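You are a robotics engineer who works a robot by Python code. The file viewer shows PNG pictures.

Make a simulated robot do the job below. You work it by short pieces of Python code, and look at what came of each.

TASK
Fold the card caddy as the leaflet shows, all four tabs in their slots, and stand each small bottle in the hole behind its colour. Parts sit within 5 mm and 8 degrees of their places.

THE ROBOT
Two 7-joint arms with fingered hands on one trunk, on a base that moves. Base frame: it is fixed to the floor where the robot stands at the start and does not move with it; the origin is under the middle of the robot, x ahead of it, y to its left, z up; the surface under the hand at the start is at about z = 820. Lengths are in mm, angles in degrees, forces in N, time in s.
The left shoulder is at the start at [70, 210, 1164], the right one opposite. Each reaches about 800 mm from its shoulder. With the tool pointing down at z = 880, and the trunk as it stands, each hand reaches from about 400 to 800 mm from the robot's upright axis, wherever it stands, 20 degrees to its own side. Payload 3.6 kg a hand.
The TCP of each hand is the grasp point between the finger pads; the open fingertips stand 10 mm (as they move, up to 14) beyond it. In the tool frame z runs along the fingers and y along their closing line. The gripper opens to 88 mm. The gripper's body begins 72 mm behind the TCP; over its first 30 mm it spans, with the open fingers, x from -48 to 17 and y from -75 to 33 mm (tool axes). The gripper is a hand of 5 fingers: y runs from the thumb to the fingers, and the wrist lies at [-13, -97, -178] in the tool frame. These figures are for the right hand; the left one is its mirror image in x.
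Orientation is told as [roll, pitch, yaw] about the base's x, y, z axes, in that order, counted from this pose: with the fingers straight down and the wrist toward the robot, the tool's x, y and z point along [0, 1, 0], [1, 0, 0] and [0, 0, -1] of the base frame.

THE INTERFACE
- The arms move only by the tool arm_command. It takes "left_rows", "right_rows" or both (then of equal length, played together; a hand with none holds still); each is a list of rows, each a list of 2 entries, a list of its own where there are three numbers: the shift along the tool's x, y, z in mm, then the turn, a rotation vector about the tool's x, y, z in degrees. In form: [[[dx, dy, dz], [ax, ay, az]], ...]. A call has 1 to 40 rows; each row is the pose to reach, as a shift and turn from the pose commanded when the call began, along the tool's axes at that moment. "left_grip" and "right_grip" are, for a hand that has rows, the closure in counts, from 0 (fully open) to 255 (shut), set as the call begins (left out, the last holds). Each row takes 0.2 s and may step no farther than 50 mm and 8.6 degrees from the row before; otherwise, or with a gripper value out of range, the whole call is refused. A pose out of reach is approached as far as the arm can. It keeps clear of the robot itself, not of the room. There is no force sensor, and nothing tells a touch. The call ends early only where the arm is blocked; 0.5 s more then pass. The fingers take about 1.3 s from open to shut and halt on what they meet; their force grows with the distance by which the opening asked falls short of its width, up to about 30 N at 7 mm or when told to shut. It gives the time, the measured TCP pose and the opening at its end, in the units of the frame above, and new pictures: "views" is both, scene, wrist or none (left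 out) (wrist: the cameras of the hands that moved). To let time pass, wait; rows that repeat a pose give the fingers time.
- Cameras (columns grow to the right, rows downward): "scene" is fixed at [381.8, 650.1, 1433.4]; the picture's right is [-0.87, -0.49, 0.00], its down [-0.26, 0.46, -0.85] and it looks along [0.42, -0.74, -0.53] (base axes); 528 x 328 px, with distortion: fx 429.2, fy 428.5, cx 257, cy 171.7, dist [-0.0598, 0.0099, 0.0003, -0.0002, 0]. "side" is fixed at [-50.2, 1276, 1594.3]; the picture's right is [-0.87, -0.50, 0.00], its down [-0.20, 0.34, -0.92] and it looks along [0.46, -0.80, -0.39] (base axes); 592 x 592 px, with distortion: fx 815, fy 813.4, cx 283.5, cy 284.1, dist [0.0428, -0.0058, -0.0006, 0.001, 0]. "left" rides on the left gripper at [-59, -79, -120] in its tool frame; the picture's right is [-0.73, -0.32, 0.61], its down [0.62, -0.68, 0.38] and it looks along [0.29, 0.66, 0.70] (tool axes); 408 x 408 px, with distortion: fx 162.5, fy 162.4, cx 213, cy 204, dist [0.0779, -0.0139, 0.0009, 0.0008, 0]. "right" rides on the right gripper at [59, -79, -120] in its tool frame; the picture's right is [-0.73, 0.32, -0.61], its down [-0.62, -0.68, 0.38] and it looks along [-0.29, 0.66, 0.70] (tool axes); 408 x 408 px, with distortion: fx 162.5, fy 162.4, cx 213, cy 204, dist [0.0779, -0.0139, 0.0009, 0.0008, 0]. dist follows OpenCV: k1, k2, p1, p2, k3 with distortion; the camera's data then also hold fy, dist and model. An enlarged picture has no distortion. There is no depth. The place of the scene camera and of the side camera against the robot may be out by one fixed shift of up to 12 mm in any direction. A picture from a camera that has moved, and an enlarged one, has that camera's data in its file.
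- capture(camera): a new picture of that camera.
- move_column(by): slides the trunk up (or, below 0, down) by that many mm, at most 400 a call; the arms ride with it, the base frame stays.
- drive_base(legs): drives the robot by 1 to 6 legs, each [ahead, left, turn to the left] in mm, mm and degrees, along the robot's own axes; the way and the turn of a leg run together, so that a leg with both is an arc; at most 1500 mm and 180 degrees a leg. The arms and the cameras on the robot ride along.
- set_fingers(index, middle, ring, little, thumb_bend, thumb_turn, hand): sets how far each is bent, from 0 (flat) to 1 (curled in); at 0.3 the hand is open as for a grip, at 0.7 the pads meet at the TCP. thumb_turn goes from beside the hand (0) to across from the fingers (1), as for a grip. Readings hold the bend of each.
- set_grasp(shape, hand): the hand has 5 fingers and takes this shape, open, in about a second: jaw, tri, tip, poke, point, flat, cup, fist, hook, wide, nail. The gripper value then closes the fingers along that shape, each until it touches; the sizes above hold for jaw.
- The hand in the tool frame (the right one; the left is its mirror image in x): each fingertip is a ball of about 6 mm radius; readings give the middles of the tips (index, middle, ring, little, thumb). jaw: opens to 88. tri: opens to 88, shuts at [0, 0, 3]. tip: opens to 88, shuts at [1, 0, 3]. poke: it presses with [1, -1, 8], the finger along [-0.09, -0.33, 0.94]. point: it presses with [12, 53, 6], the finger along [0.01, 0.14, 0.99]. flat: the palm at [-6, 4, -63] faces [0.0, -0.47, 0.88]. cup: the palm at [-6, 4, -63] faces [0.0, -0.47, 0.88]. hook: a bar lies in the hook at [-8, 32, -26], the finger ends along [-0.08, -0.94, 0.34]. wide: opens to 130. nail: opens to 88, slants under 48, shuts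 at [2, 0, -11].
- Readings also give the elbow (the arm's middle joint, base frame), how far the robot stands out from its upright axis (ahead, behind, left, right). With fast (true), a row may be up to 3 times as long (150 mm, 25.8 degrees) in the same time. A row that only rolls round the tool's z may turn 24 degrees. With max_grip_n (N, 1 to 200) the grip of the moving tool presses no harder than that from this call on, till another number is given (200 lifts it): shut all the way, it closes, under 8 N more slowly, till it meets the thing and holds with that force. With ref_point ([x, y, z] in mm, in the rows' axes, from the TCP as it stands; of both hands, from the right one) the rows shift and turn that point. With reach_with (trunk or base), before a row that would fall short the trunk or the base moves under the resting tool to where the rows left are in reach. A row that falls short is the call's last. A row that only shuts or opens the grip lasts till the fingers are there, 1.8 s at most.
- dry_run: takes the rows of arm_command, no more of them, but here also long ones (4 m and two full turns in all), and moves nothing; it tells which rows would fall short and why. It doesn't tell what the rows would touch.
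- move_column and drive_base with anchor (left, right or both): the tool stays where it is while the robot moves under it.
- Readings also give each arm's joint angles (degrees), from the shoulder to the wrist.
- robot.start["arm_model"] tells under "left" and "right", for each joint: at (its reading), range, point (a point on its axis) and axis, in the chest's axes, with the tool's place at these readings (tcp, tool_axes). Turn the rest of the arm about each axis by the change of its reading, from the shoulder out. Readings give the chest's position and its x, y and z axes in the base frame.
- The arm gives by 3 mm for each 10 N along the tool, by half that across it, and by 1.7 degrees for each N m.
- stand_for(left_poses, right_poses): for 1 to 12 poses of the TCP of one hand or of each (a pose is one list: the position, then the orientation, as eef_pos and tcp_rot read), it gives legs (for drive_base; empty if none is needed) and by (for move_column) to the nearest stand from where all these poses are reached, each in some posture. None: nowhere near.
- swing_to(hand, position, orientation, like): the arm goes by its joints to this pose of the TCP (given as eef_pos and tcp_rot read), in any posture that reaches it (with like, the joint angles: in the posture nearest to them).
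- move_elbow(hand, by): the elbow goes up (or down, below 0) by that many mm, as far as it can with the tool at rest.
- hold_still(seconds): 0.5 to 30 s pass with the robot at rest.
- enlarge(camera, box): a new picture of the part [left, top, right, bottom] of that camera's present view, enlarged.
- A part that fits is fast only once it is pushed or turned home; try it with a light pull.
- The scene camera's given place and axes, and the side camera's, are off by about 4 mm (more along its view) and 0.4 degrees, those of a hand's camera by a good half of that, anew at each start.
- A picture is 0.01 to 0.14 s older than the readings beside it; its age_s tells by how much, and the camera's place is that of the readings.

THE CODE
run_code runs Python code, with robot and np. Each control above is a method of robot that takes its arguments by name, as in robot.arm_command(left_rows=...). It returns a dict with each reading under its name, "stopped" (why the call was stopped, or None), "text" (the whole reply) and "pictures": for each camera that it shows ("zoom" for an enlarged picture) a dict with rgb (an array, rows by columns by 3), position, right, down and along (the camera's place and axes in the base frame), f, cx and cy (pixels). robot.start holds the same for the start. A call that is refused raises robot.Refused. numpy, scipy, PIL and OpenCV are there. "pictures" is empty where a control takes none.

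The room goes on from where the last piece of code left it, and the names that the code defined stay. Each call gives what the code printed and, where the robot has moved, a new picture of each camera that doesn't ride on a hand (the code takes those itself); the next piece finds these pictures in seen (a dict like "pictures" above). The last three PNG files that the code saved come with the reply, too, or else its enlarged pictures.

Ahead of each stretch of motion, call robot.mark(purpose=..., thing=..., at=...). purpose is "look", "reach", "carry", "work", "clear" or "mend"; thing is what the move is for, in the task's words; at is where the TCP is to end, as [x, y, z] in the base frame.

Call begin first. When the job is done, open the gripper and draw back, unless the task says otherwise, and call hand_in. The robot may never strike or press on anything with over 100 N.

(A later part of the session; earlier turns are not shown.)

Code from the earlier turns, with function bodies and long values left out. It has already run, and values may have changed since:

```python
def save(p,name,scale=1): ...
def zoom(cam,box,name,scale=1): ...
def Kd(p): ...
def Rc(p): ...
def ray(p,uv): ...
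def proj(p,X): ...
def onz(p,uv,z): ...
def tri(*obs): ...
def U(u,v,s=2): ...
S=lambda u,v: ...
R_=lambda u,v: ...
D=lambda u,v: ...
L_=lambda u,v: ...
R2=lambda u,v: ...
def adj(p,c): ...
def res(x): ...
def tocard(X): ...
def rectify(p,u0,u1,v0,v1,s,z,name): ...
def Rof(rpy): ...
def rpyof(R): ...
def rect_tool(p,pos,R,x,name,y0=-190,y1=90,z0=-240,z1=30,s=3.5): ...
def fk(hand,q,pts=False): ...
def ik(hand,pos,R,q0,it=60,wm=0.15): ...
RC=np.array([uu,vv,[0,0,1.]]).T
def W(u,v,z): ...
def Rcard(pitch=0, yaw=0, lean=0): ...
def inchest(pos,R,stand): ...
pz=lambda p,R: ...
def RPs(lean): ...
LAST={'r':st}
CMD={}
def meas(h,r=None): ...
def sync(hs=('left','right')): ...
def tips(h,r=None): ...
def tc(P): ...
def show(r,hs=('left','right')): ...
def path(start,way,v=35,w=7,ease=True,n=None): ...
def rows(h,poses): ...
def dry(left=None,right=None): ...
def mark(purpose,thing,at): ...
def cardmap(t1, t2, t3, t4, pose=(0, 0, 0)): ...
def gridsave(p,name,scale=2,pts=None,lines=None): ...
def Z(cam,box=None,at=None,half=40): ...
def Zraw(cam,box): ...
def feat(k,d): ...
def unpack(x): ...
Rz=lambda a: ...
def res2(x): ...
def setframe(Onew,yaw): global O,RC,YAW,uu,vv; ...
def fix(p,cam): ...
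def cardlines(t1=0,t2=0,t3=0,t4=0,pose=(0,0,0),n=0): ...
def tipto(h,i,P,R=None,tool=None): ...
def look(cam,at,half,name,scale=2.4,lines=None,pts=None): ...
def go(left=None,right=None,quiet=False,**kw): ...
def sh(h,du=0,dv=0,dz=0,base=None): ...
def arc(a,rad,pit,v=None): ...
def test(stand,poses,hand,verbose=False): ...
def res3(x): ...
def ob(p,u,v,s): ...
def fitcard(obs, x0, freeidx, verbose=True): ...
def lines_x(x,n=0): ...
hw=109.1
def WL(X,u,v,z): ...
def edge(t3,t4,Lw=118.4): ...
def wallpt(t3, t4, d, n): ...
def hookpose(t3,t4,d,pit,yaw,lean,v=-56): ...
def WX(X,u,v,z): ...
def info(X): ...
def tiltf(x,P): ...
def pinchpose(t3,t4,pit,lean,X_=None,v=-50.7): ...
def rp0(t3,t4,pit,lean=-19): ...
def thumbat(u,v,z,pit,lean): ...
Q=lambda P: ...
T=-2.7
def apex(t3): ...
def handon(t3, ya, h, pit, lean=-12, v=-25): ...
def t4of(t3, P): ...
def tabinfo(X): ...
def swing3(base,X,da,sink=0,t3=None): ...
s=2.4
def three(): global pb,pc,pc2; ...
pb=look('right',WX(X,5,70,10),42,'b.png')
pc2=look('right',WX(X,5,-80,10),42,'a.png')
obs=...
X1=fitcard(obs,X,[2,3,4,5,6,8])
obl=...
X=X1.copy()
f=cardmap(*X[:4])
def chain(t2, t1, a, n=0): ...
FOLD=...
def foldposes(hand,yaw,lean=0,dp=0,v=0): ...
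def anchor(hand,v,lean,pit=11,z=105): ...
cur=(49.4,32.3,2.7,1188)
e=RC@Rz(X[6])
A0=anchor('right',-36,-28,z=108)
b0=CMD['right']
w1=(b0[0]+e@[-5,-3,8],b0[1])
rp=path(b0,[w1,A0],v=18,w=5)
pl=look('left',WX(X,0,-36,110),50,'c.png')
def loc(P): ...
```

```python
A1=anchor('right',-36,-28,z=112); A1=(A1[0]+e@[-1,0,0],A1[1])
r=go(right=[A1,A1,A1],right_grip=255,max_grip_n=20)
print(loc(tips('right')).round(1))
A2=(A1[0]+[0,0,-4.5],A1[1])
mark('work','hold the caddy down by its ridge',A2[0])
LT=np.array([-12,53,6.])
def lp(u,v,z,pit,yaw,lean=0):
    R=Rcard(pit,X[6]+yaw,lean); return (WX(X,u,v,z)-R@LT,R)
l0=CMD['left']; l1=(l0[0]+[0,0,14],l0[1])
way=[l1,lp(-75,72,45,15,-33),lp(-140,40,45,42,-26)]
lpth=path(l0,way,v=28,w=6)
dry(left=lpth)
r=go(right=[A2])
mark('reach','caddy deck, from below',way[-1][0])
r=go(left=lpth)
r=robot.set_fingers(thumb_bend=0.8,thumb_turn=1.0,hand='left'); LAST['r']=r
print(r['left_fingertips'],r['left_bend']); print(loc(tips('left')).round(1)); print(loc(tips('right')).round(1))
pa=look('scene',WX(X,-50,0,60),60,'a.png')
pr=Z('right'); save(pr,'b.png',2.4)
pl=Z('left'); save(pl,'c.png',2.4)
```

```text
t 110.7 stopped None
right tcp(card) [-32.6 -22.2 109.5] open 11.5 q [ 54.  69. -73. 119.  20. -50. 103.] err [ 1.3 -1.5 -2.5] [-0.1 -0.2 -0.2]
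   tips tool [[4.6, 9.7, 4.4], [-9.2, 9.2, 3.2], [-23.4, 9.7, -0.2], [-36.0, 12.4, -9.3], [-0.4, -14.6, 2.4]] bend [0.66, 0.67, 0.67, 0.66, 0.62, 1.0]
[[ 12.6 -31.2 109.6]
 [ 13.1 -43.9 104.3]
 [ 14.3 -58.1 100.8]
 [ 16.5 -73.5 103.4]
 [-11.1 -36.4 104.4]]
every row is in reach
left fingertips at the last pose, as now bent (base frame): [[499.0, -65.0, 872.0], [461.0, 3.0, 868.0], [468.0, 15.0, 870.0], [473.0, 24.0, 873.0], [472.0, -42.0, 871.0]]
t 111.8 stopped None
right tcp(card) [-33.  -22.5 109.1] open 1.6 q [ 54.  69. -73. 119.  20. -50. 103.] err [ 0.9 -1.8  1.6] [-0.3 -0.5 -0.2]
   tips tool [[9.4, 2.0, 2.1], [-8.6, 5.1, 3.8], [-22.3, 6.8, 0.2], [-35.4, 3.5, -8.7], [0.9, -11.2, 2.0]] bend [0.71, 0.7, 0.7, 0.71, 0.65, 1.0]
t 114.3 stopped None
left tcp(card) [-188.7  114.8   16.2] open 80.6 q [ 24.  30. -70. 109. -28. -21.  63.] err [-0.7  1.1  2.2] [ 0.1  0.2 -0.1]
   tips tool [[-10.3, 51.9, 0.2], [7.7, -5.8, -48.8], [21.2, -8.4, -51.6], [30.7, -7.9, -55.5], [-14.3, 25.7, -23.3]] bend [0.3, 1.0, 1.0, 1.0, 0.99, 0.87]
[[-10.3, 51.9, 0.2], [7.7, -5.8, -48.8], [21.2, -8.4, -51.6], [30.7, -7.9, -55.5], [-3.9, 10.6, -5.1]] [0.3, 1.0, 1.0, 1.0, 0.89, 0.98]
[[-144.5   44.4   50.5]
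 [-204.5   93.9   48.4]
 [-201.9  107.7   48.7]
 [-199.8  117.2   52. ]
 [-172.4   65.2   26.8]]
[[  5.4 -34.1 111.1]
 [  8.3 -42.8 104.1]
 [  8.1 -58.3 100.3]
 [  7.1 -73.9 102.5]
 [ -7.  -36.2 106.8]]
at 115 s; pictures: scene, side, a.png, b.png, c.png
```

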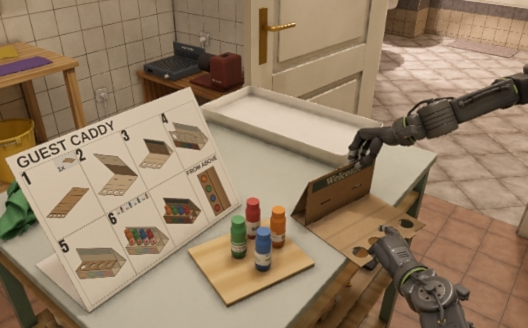

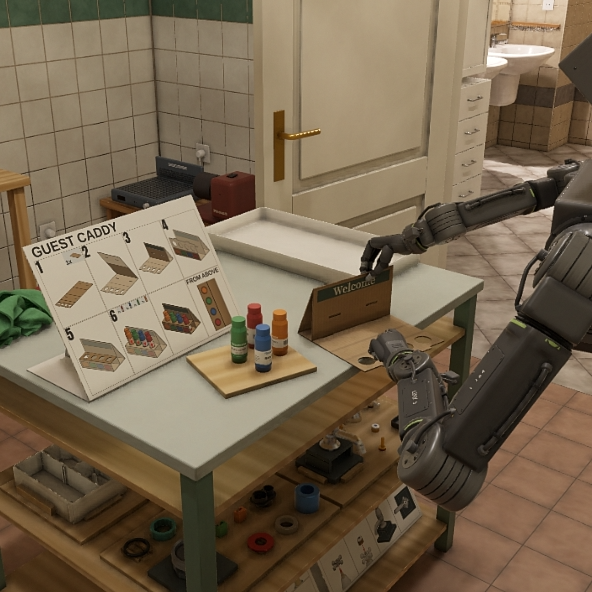

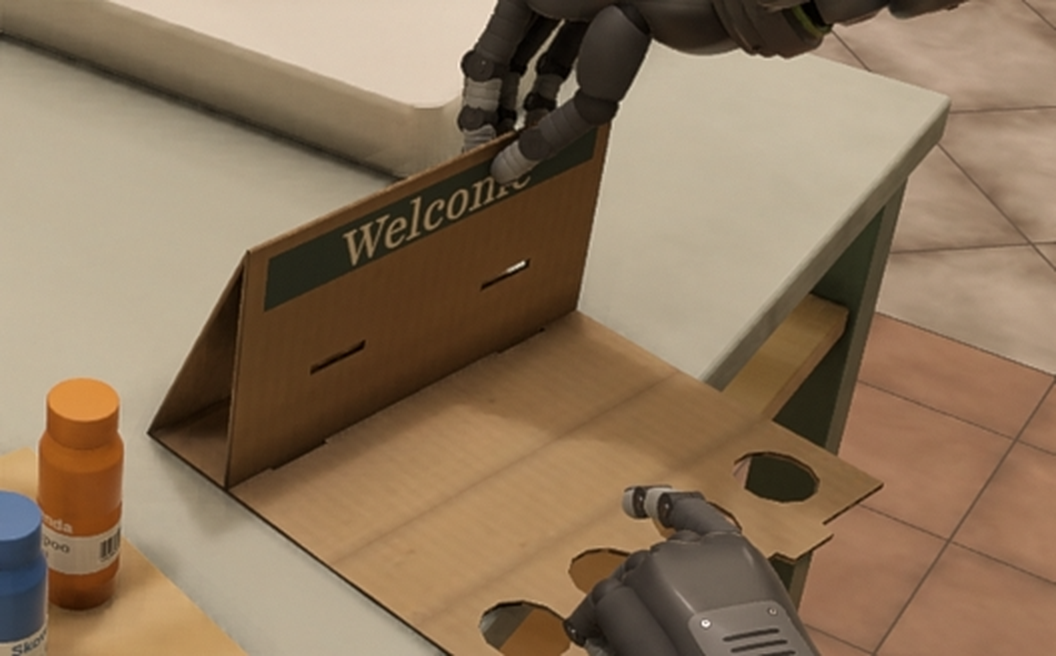

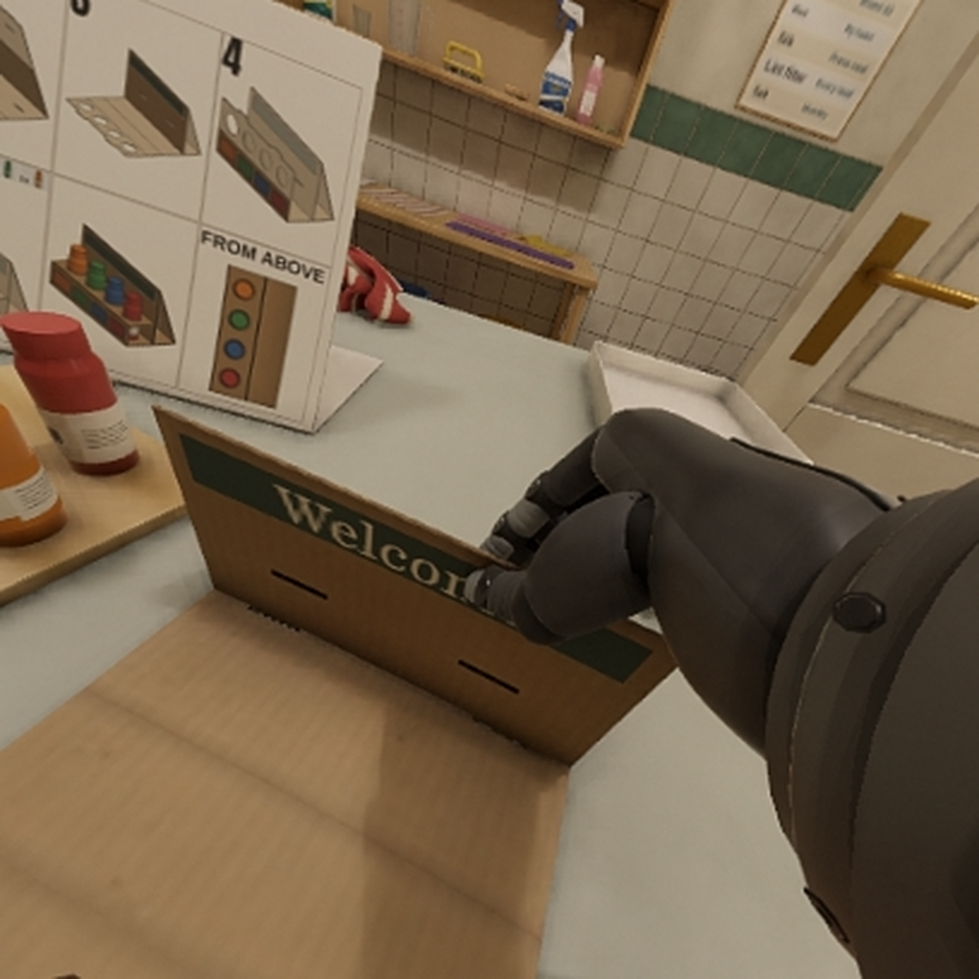

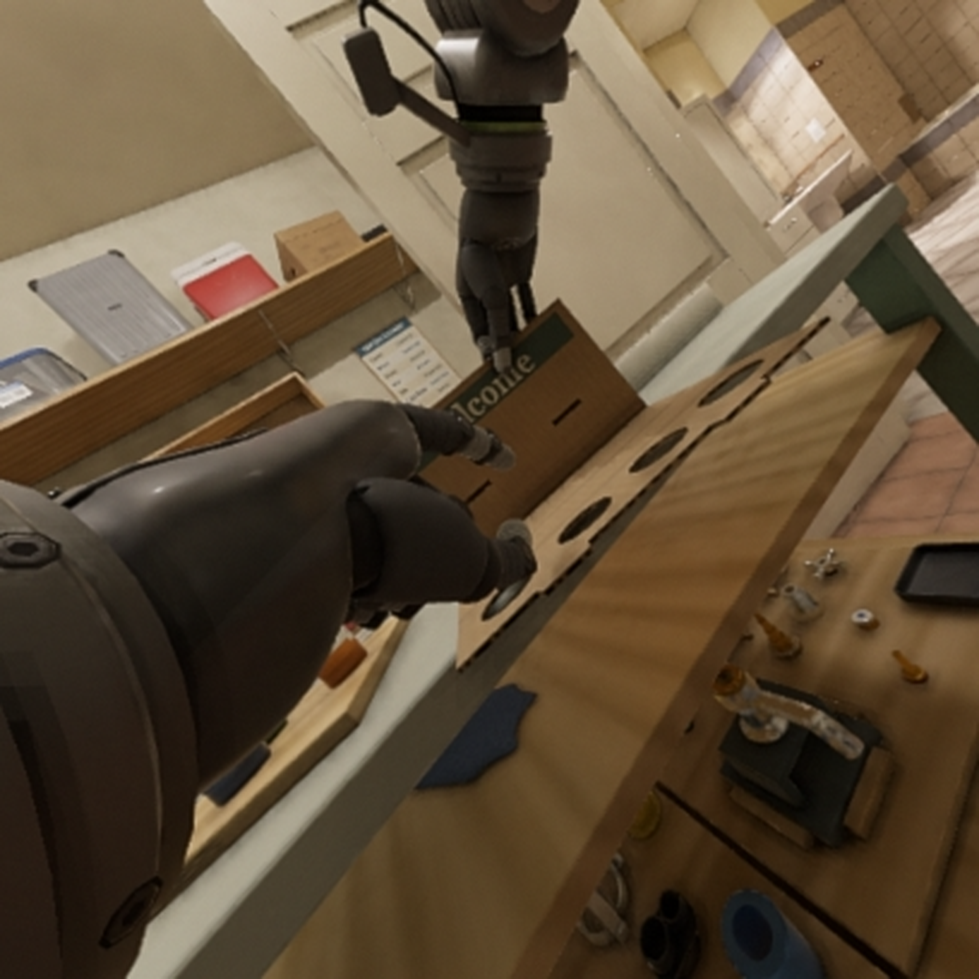

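```python
p1=look('left',WX(X,-150,-40,0),60,'a.png')
p2=look('left',WX(X,-160,70,0),45,'b.png')
p3=look('right',WX(X,0,0,25),100,'c.png')
```

```text
at 115 s; pictures: a.png, b.png, c.png
```

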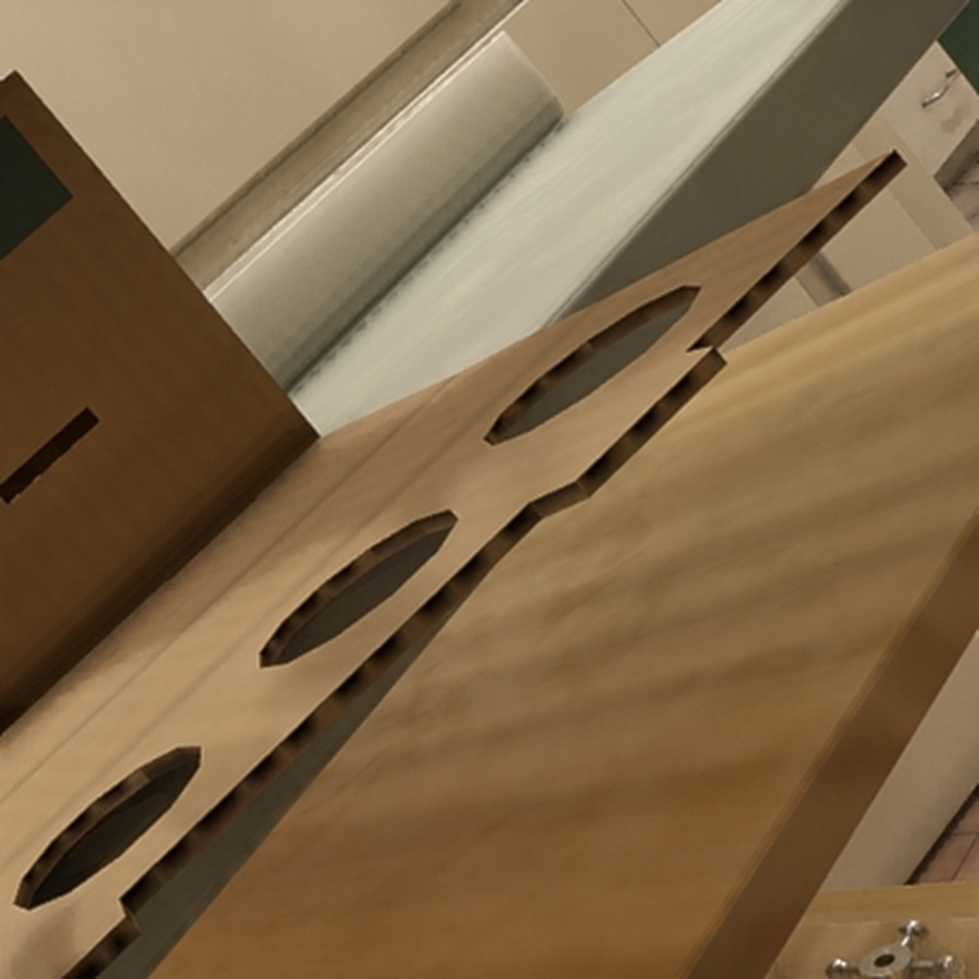

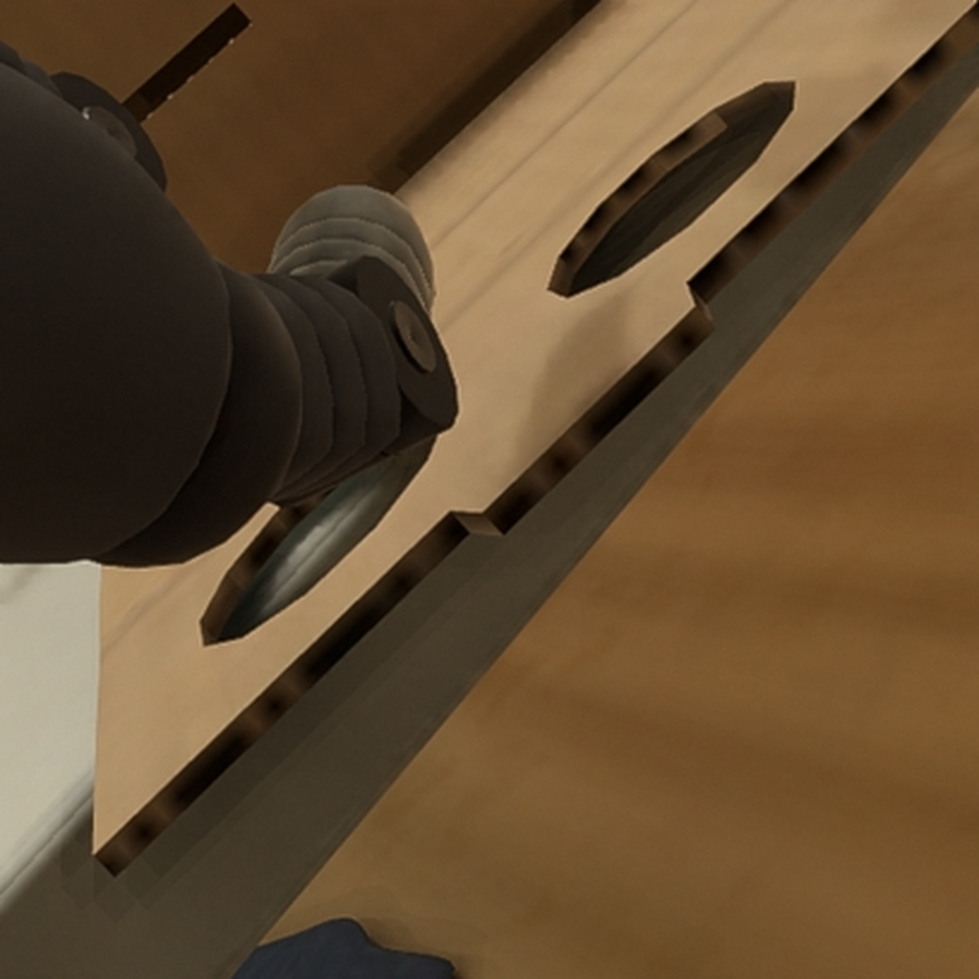

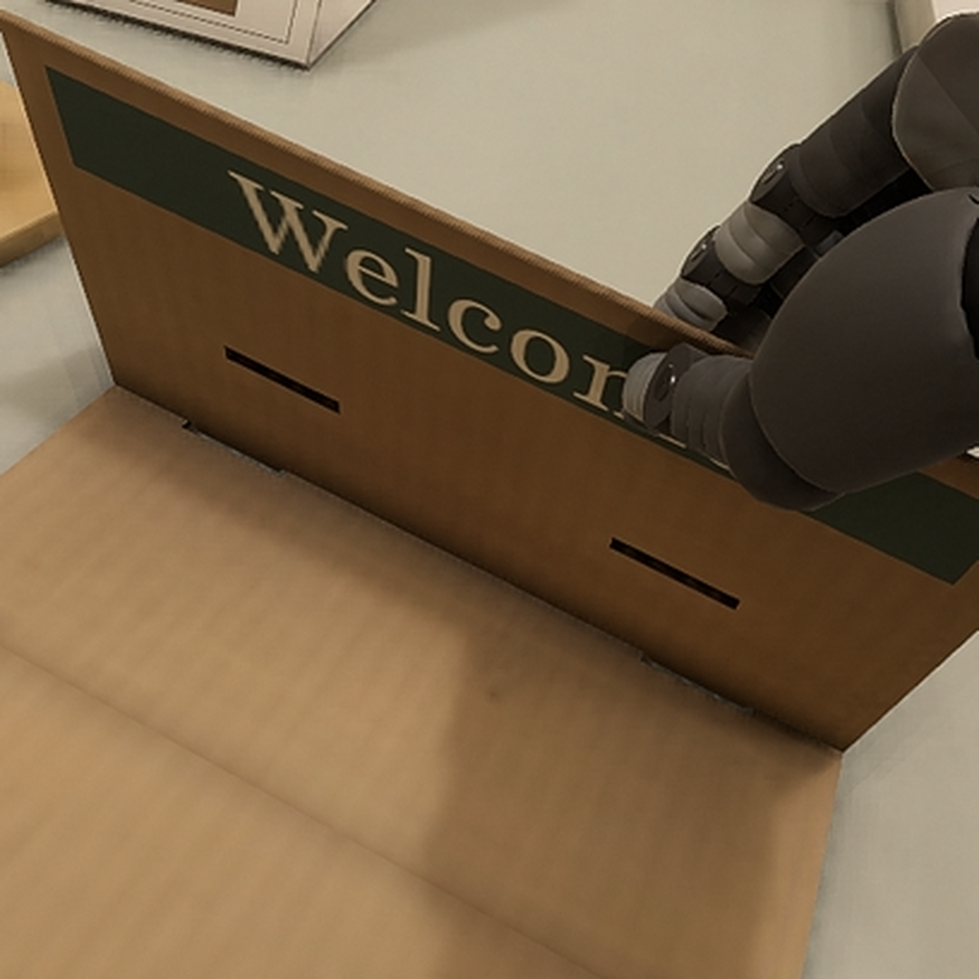

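```python
obr=[(*ob(p3,225,345,s),(253,67.8,T)),(*ob(p3,225,358,s),(257.8,67.8,T)),(*ob(p3,340,403,s),(253,35.8,T)),(*ob(p3,341,415,s),(257.8,35.8,T)),
(*ob(p3,613,537,s),(253,-35.8,T)),(*ob(p3,609,547,s),(257.8,-35.8,T)),(*ob(p3,741,601,s),(253,-67.8,T)),(*ob(p3,735,610,s),(257.8,-67.8,T)),
(*ob(p3,115,384,s),(297.9,hw,T)),(*ob(p3,842,753,s),(297.9,-hw,T))]
XR=fitcard(obr,X,[4,5,6,8])
obl=[(*ob(p1,894,149,s),(-162.9,-hw)),(*ob(p1,907,163,s),(-162.9,-hw,T)),(*ob(p2,93,853,s),(-162.9,hw)),(*ob(p2,115,876,s),(-162.9,hw,T)),
(*ob(p1,320,437,s),(297.9,-hw,T)),(*ob(p1,88,406,s),(253,-67.8,T)),(*ob(p1,100,421,s),(257.8,-67.8,T)),(*ob(p2,234,2,s),(253,35.8,T)),(*ob(p2,252,22,s),(257.8,35.8,T)),
(*ob(p2,451,511,s),(-162.9,66.8)),(*ob(p2,686,283,s),(-162.9,36.8)),(*ob(p1,526,503,s),(-162.9,-36.8)),(*ob(p1,686,350,s),(-162.9,-66.8))]
XL=fitcard(obl,X,[4,5,6,8])
XL2=fitcard(obl,X,[0,1,4,5,6,8])
```

```text
t1,t2,t3,t4,u,v,yaw,tilt,dz [  0.    0.  112.2 158.4 -29.3  17.1 -12.4   0.    0.2   0. ] res mm [0.3 0.3 0.1 0.3 0.1 0.1 0.1 0.1 0.2 0.1]
t1,t2,t3,t4,u,v,yaw,tilt,dz [  0.    0.  112.2 158.4 -29.5  14.5 -12.6   0.    1.1   0. ] res mm [0.8 1.  1.4 1.2 2.5 2.1 2.  1.6 1.7 0.9 0.9 0.9 1.1]
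t1,t2,t3,t4,u,v,yaw,tilt,dz [  0.1   1.6 112.2 158.4 -30.4  15.6 -12.4   0.   -0.7   0. ] res mm [0.4 0.3 0.4 0.3 0.5 0.2 0.2 0.3 0.3 0.3 0.  0.3 0.4]
at 115 s; pictures: none, as the robot has not moved
```

```python
X=XL2.copy(); X[0]=X[1]=0; X[4]=-30; X[5]=15.9; X[8]=0; e=RC@Rz(X[6])
LT=np.array([-11.3,52.3,0.3]); LTH=np.array([-3.9,10.6,-5.1])
FOLD=[(0,0,46,76,-20),(18,9,44.5,73,-20),(36,19,42.5,68,-19),(54,30,40.5,60,-17),(69,41,38.5,53,-15),(78,52,36.5,46,-13),(81,63,35,41,-11),(80,76,33.5,37,-10),(78,88,32.5,34,-10),(77,97,31.5,33,-10)]
def fp(t2,t1,a,p,yaw,v=0):
    q=chain(t2,t1,a,7.35); return lp(q[0],v,q[1],p,yaw)
def segd(P,A,B):
    t=np.clip((P-A)@(B-A)/((B-A)@(B-A)),0,1); return np.linalg.norm(P-A-t*(B-A))
for F_ in FOLD:
    p,R=fp(*F_); out=[]
    for tp,rad in ((LTH,6.5),([7.7,5,-26],8),([21,3,-29],8),([33,0,-35],8),([-2,-10,-16],9)):
        P=loc(p+R@np.array(tp,float))[0][[0,2]]; c1=chain(F_[0],F_[1],0)
        out.append(round(min(segd(P,np.array([-59,-1.35]),c1),segd(P,c1,chain(F_[0],F_[1],58)))-1.35-rad))
    print(F_,out,'thumb',loc(p+R@LTH)[0].round(0),'cam',loc(p+R@np.array([-59,-79,-120.]))[0].round(0),'wrist',loc(p+R@np.array([13,-97,-178.]))[0].round(0))
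app=[lp(-183,18,22,58,-22),lp(-182,3,-6,72,-20),lp(-167,0,-13,76,-20),lp(-152,0,-9.5,76,-20)]
pth=path(CMD['left'],app,v=20,w=6)+path(app[-1],[fp(*FOLD[1]),fp(*FOLD[2])],v=14,w=5,ease=False)
print(len(pth)); dry(left=pth+[fp(*F_) for F_ in FOLD[3:]])
```

```text
(0, 0, 46, 76, -20) [39, 40, 41, 43, 55] thumb [-163.   12.  -48.] cam [-307.    6. -107.] wrist [-339.   94. -110.]
(18, 9, 44.5, 73, -20) [40, 45, 45, 47, 59] thumb [-159.   13.  -12.] cam [-306.    8.  -64.] wrist [-339.   96.  -64.]
(36, 19, 42.5, 68, -19) [35, 45, 45, 47, 54] thumb [-144.   14.   20.] cam [-294.    7.  -20.] wrist [-328.   95.  -15.]
(54, 30, 40.5, 60, -17) [25, 40, 39, 42, 42] thumb [-120.   15.   42.] cam [-274.    4.   22.] wrist [-309.   90.   35.]
(69, 41, 38.5, 53, -15) [14, 31, 31, 34, 30] thumb [-96.  15.  50.] cam [-251.   -1.   48.] wrist [-287.   84.   68.]
(78, 52, 36.5, 46, -13) [6, 24, 24, 28, 23] thumb [-81.  15.  50.] cam [-235.   -6.   65.] wrist [-271.   76.   93.]
(81, 63, 35, 41, -11) [2, 19, 21, 25, 21] thumb [-75.  14.  47.] cam [-226.  -13.   75.] wrist [-263.   68.  107.]
(80, 76, 33.5, 37, -10) [-1, 16, 18, 22, 19] thumb [-74.  14.  43.] cam [-222.  -16.   81.] wrist [-258.   63.  117.]
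(78, 88, 32.5, 34, -10) [-1, 13, 15, 20, 19] thumb [-75.  14.  40.] cam [-221.  -16.   85.] wrist [-255.   63.  123.]
(77, 97, 31.5, 33, -10) [-1, 11, 13, 17, 19] thumb [-75.  14.  36.] cam [-220.  -16.   83.] wrist [-253.   63.  122.]
15
every row is in reach
left fingertips at the last pose, as now bent (base frame): [[581.0, -139.0, 877.0], [529.0, -82.0, 885.0], [533.0, -69.0, 887.0], [536.0, -60.0, 891.0], [553.0, -113.0, 858.0]]
at 115 s; pictures: scene, side
```

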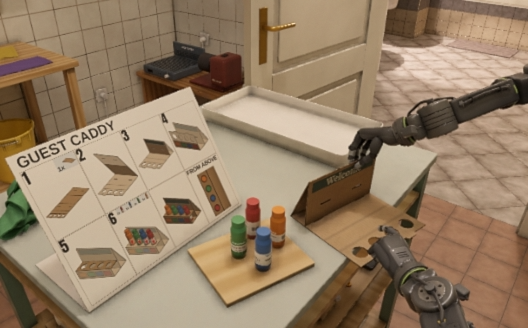

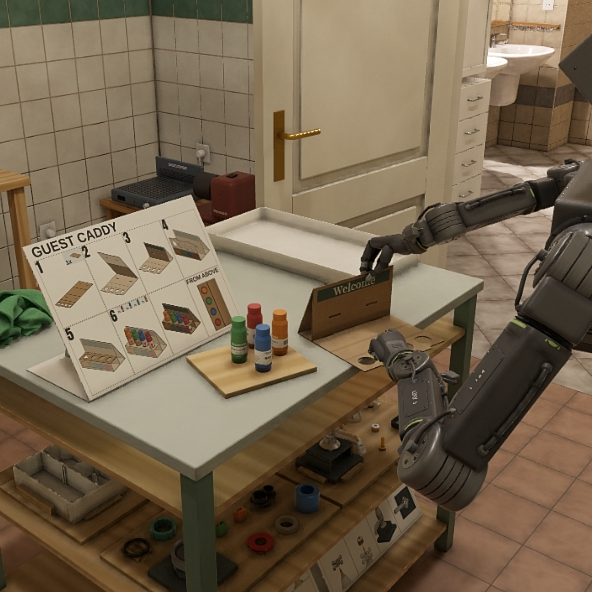

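```python
pa_=path(CMD['left'],app,v=20,w=6)
mark('reach','caddy deck, from below',app[-1][0])
pb_=path(app[-1],[fp(*FOLD[1]),fp(*FOLD[2])],v=14,w=5,ease=False)
r=go(left=pa_)
pl=look('left',tips('left')[0],70,'a.png')
print(loc(tips('left')).round(1))
```

```text
t 118.7 stopped None
left tcp(card) [-182.5   65.4  -60.3] open 28.6 q [ 13.   4. -64.  54.  25.  56.  -8.] err [ 0.8  0.5 -0.2] [-0.   0.2 -0.3]
   tips tool [[-10.3, 51.9, 0.2], [7.7, -5.8, -48.8], [21.2, -8.4, -51.6], [30.7, -7.9, -55.5], [-3.9, 10.6, -5.1]] bend [0.3, 1.0, 1.0, 1.0, 0.89, 0.98]
[[-151.     1.7  -10. ]
 [-202.6   39.8  -54. ]
 [-201.1   53.6  -55.9]
 [-201.2   63.8  -54.5]
 [-163.1   12.9  -48.8]]
at 119 s; pictures: scene, side, a.png
```

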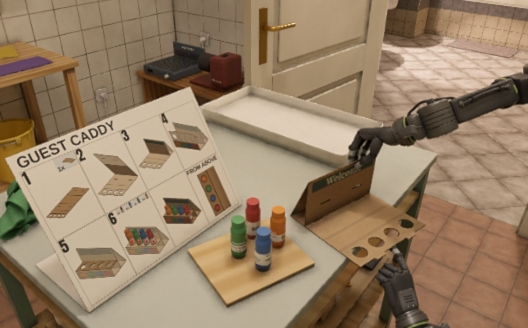

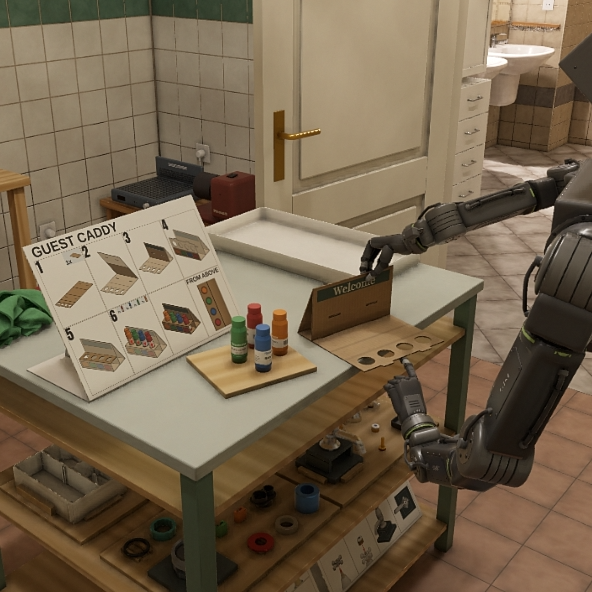

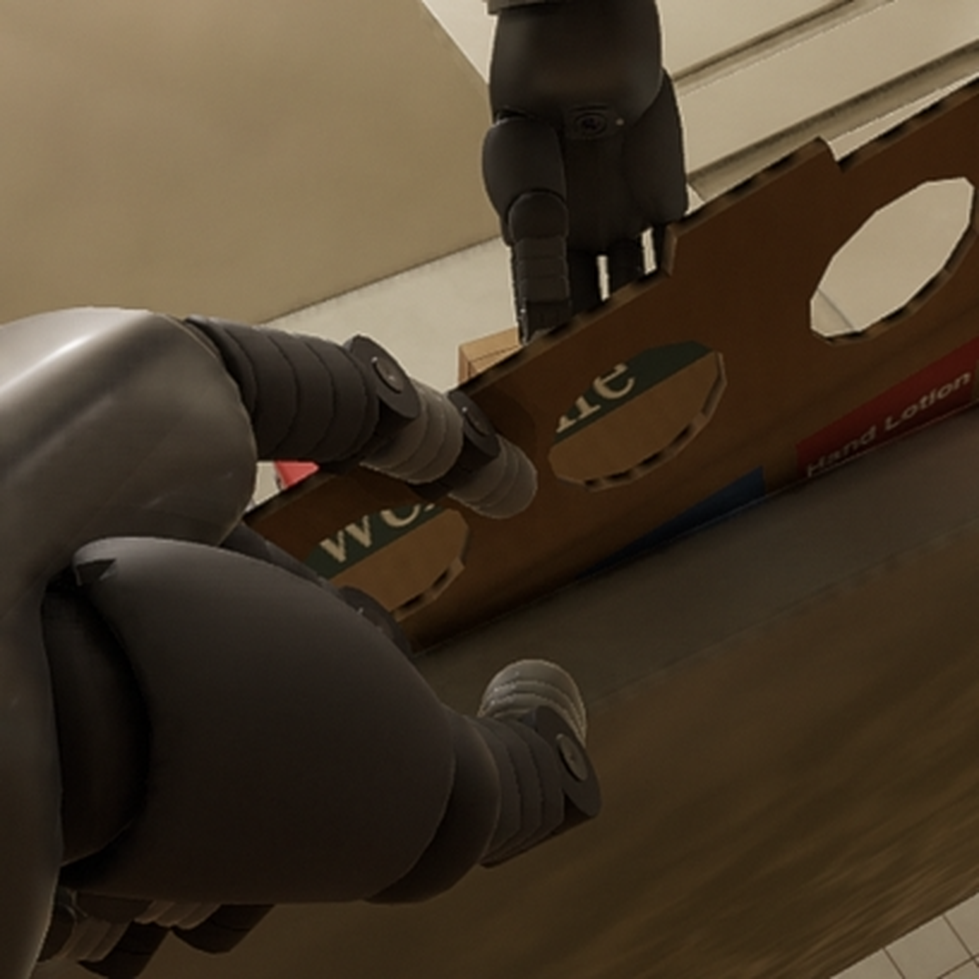

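```python
pb_=path(CMD['left'],[fp(*F_) for F_ in FOLD[1:4]],v=15,w=5)
mark('work','fold the caddy front up',pb_[-1][0])
r=go(left=pb_)
print(loc(tips('left')).round(1)); print(loc(tips('right')).round(1))
pa=look('scene',WX(X,-50,0,50),55,'a.png')
ps=look('side',WX(X,-50,40,50),55,'b.png')
pl=look('left',tips('left')[0],110,'c.png')
```

```text
t 121.0 stopped None
left tcp(card) [-140.8   59.4   30.8] open 24.3 q [  6.   5. -47.  90.  34.   8. -28.] err [ 1.9 -0.2  0.6] [-0.1 -0.3 -0.3]
   tips tool [[-11.2, 48.0, 1.5], [7.7, -5.8, -48.8], [21.2, -8.4, -51.6], [30.7, -7.9, -55.5], [-3.9, 10.6, -5.1]] bend [0.33, 1.0, 1.0, 1.0, 0.89, 0.98]
[[ -96.9    0.5   71.7]
 [-158.5   39.5   49.9]
 [-158.    53.5   49.1]
 [-158.2   63.5   51.5]
 [-117.9   14.8   42.5]]
[[  9.5 -29.4 111.8]
 [ 11.8 -42.5 103.9]
 [ 13.9 -57.1 100.4]
 [  9.7 -72.9 102.7]
 [ -3.7 -36.5 106.7]]
at 121 s; pictures: scene, side, a.png, b.png, c.png
```

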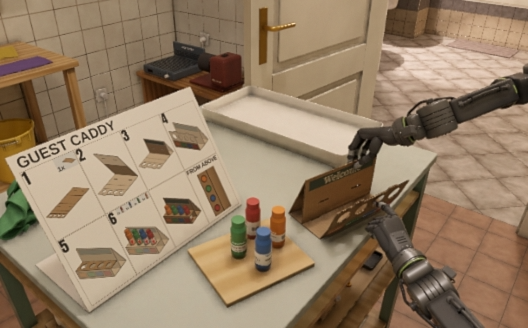

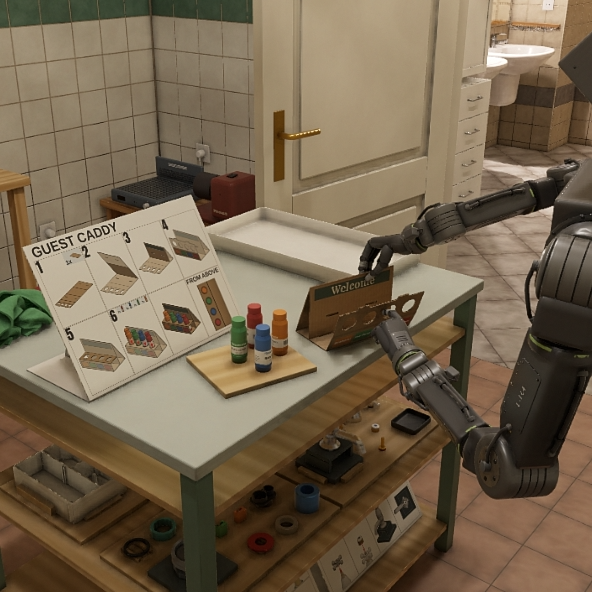

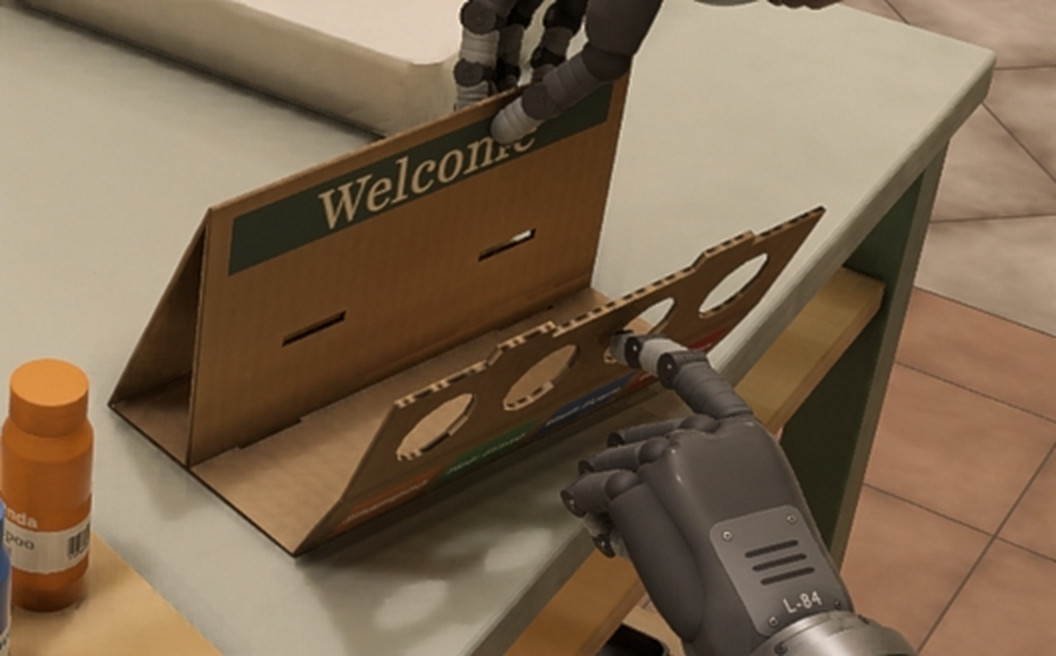

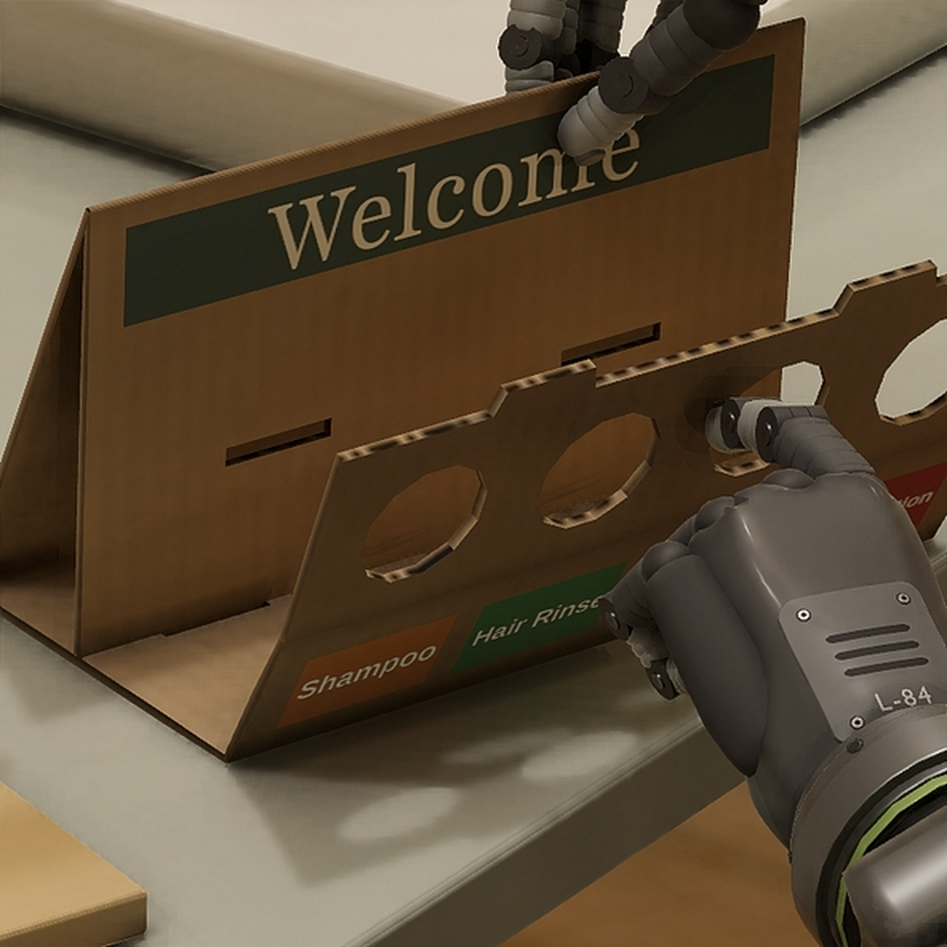

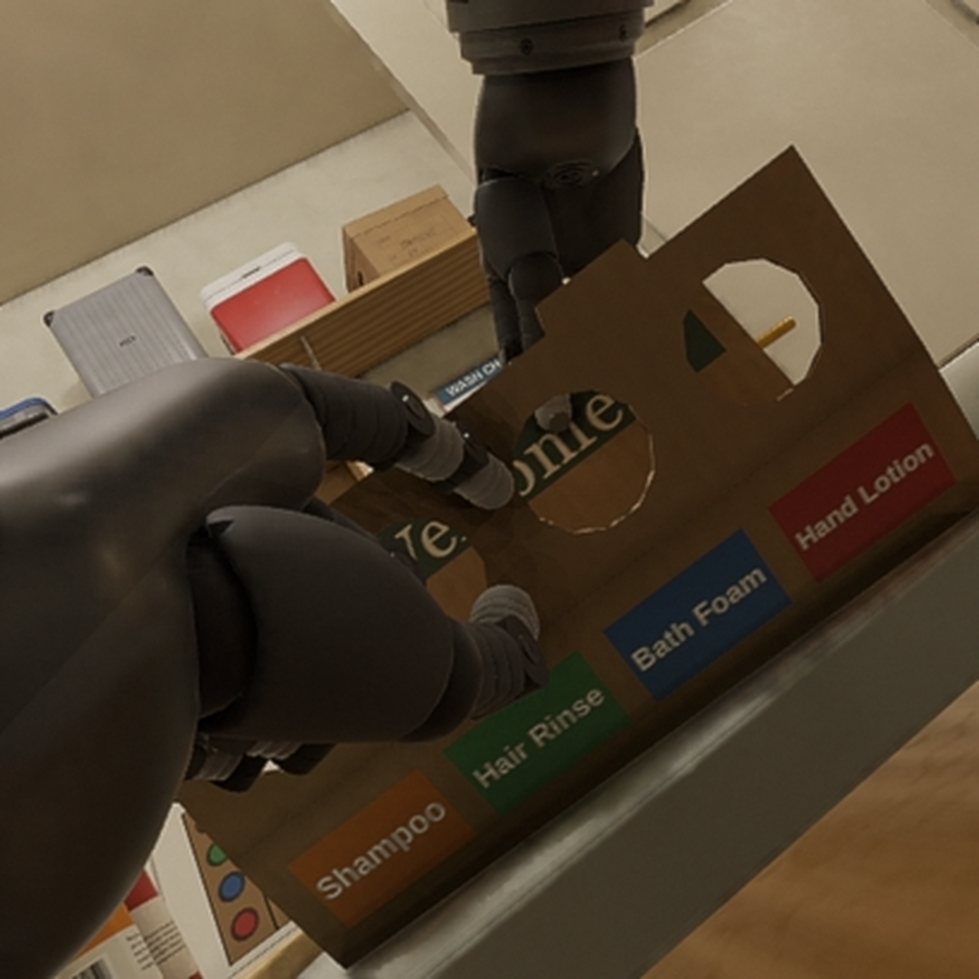

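```python
obl=[(*ob(pl,792,143,s),(-162.9,-hw,T)),(*ob(pl,646,261,s),(-162.9,-66.8,T)),(*ob(pl,623,239,s),(-169.9,-64.0,T)),(*ob(pl,535,308,s),(-169.9,-39.6,T)),(*ob(pl,544,335,s),(-162.9,-36.8,T)),(*ob(pl,343,968,s),(-59.1,hw,T))]
obs_=[(*ob(pa,108,405,2),(48.6,hw,T)),(*ob(pa,296,557,2),(-59.1,hw,T)),(*ob(pa,397,406,2),(-162.9,hw,T)),(*ob(pa,826,209,2),(-162.9,-hw,T)),(*ob(pa,211,209,2),(179.7,hw,T)),(*ob(pa,190,467,2),(297.9,hw,T)),(*ob(pa,591,287,2),(297.9,-hw,T)),(*ob(pa,343,501,2),(-104.8,hw,T))]
obd=[(*ob(ps,229,764,1.6),(-59.1,hw,T)),(*ob(ps,342,461,1.6),(-162.9,hw,T)),(*ob(ps,90,208,1.6),(179.7,hw,T)),(*ob(ps,805,18,1.6),(179.7,-hw,T)),(*ob(ps,80,657,1.6),(297.9,hw,T)),(*ob(ps,286,643,1.6),(-104.8,hw,T))]
X0=X.copy(); X0[0]=25; X0[1]=50
Xs=fitcard(obs_,X0,[0,1,4,5,6,8]); Xd=fitcard(obd,X0,[0,1,4,5,6,8]); Xa=fitcard(obs_+obd,X0,[0,1,4,5,6,7,8,9])
Xl=fitcard(obl,Xs,[0,1,4,5,6])
pr=Z('right'); save(pr,'b.png',2.4)
p3=look('right',WX(X,0,0,25),100,'c.png')
p4=look('left',tips('left')[0],36,'a.png')
```

```text
t1,t2,t3,t4,u,v,yaw,tilt,dz [  6.5  62.9 112.2 158.4 -25.6  19.4 -15.4   0.    1.2   0. ] res mm [0.5 1.1 0.3 0.3 0.4 0.4 0.8 0.5]
t1,t2,t3,t4,u,v,yaw,tilt,dz [  7.3  62.5 112.2 158.4 -28.9  23.1 -15.3   0.    2.8   0. ] res mm [0.5 0.2 0.2 0.3 0.6 0.5]
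t1,t2,t3,t4,u,v,yaw,tilt,dz [  7.5  62.1 112.2 158.4 -24.7  17.4 -15.4  -0.2  -0.2   0.1] res mm [0.9 0.9 0.3 0.6 0.4 0.6 0.4 0.5 0.6 0.3 0.2 0.8 0.9 0.4]
t1,t2,t3,t4,u,v,yaw,tilt,dz [-18.4  75.3 112.2 158.4 -26.5  15.6 -15.6   0.    1.2   0. ] res mm [0.2 0.6 0.7 0.6 0.8 0.5]
at 121 s; pictures: b.png, c.png, a.png
```

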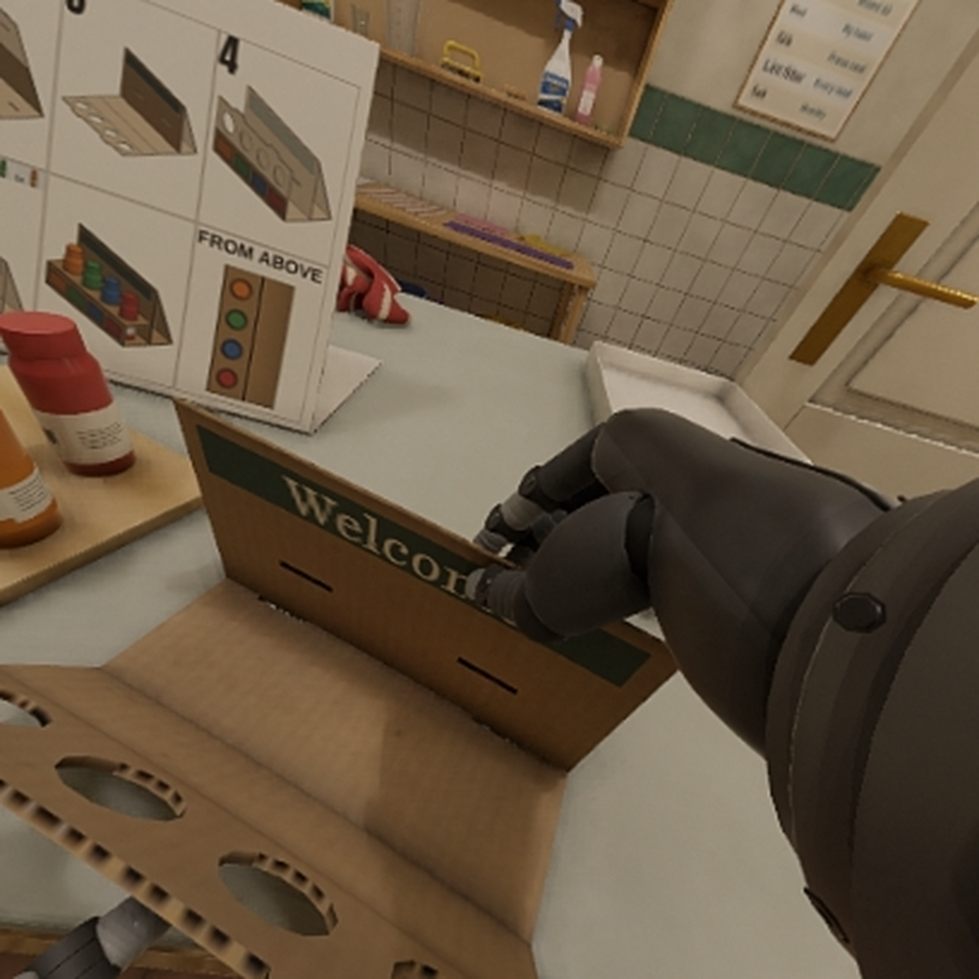

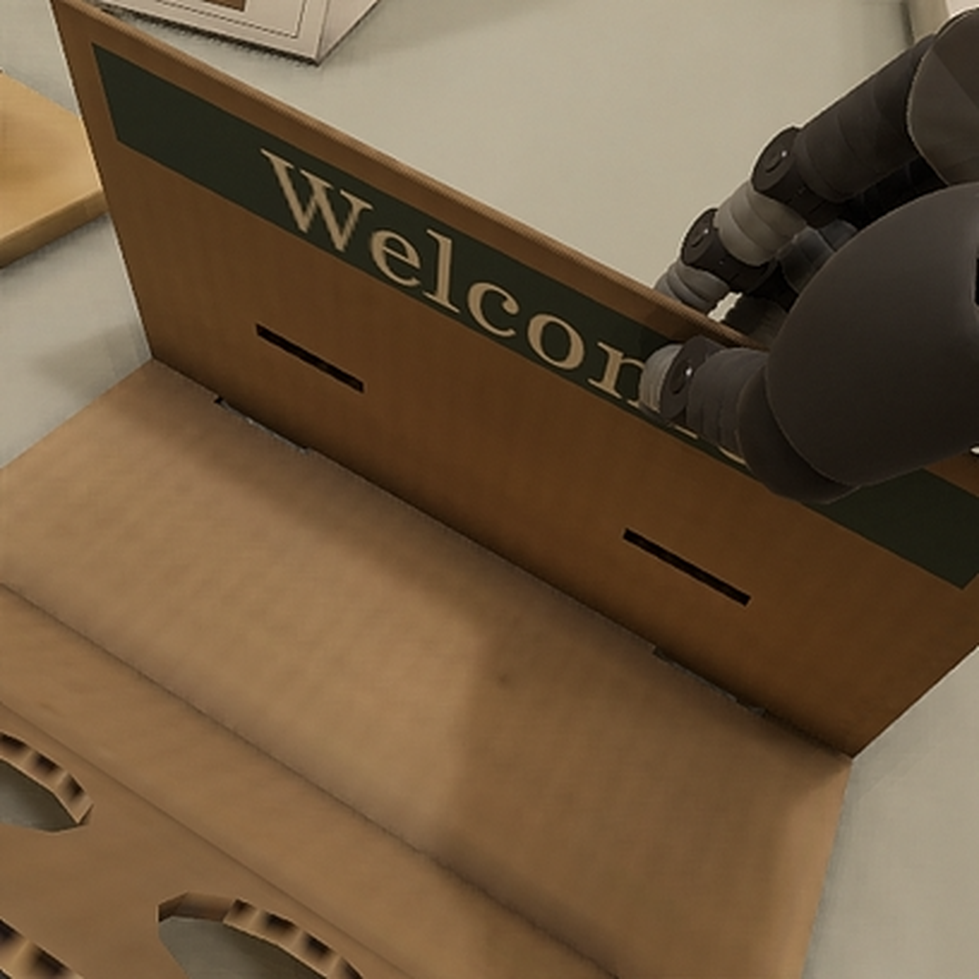

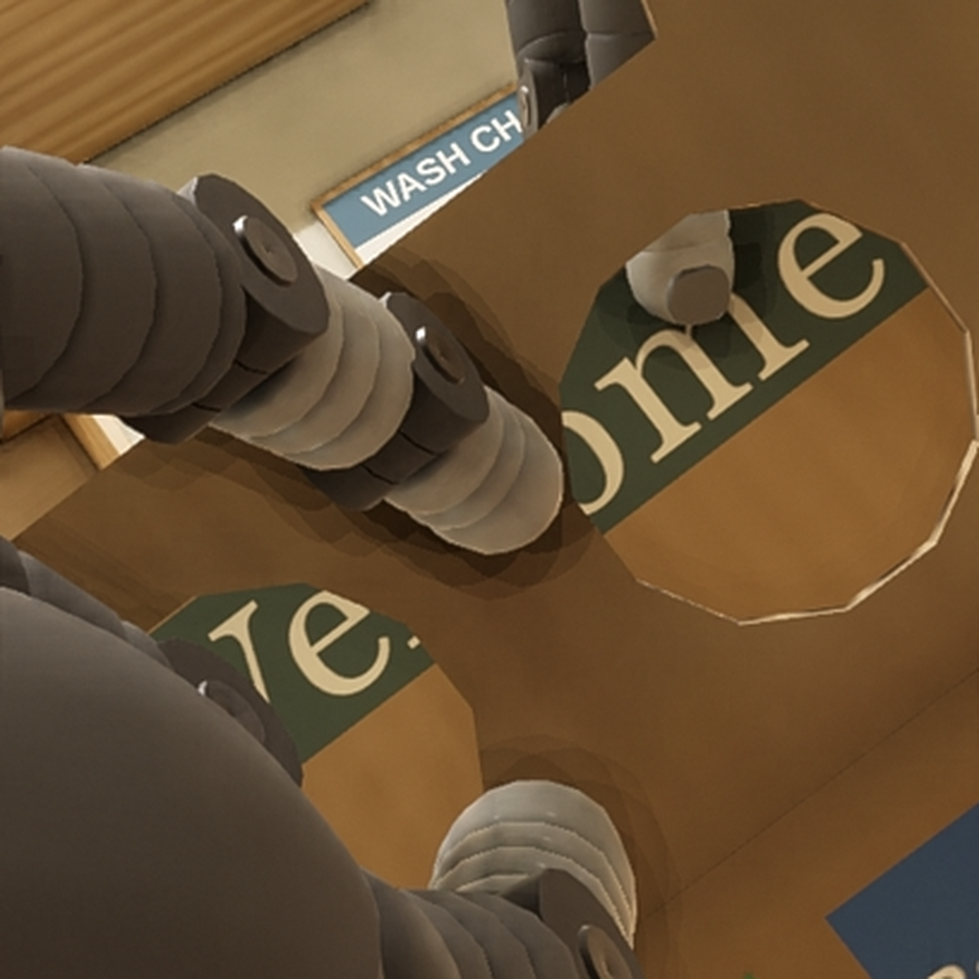

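```python
obr=[(*ob(p3,256,323,s),(253,67.8,T)),(*ob(p3,256,335,s),(257.8,67.8,T)),(*ob(p3,363,382,s),(253,35.8,T)),(*ob(p3,363,393,s),(257.8,35.8,T)),
(*ob(p3,627,528,s),(253,-35.8,T)),(*ob(p3,622,537,s),(257.8,-35.8,T)),(*ob(p3,752,597,s),(253,-67.8,T)),(*ob(p3,745,606,s),(257.8,-67.8,T)),
(*ob(p3,152,358,s),(297.9,hw,T)),(*ob(p3,853,759,s),(297.9,-hw,T))]
XR=fitcard(obr,Xs,[4,5,6,8]); XR2=fitcard(obr,Xs,[4,5,6,7,8,9])
Xl=Xs.copy(); Xl[8]=0; Xl[0]=7
Xl=fitcard(obl,Xl,[1,4,5,6])
X=Xl.copy(); e=RC@Rz(X[6])
def ondeck(P,X):
    q=loc(P)[0]; c1=chain(X[1],X[0],0); d=chain(X[1],X[0],1)-c1; n=chain(X[1],X[0],0,1)-c1
    return np.array([(q[[0,2]]-c1)@d,q[1],(q[[0,2]]-c1)@n]).round(1)
print('index on deck (a,v,n)',ondeck(tips('left')[0],X))
ball=tips('left')[0]; print(proj(p4,ball)*2.4, 'seen about (492,485)')
print('right err',(meas('right')[0]-CMD['right'][0])@e, LAST['r']['right_fingertips'])
```

```text
t1,t2,t3,t4,u,v,yaw,tilt,dz [  6.5  62.9 112.2 158.4 -25.6  14.8 -15.4   0.    0.    0. ] res mm [0.4 0.2 0.1 0.3 0.3 0.1 0.  0.3 0.  0.2]
t1,t2,t3,t4,u,v,yaw,tilt,dz [  6.5  62.9 112.2 158.4 -25.6  14.8 -15.5  -0.    0.2  -0.1] res mm [0.4 0.2 0.1 0.3 0.4 0.1 0.  0.3 0.1 0.1]
t1,t2,t3,t4,u,v,yaw,tilt,dz [  7.   61.  112.2 158.4 -26.   15.6 -15.4   0.    0.    0. ] res mm [0.3 0.6 1.  0.5 0.7 2.1]
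index on deck (a,v,n) [37.8 -5.4  5.8]
[[497.3 489.3]] seen about (492,485)
right err [ 1.2 -0.3  2.7] [[6.8, 4.9, 2.9], [-8.6, 5.1, 3.8], [-23.3, 5.8, 0.2], [-35.6, 1.5, -10.0], [0.0, -9.3, 1.8]]
at 121 s; pictures: none, as the robot has not moved
```

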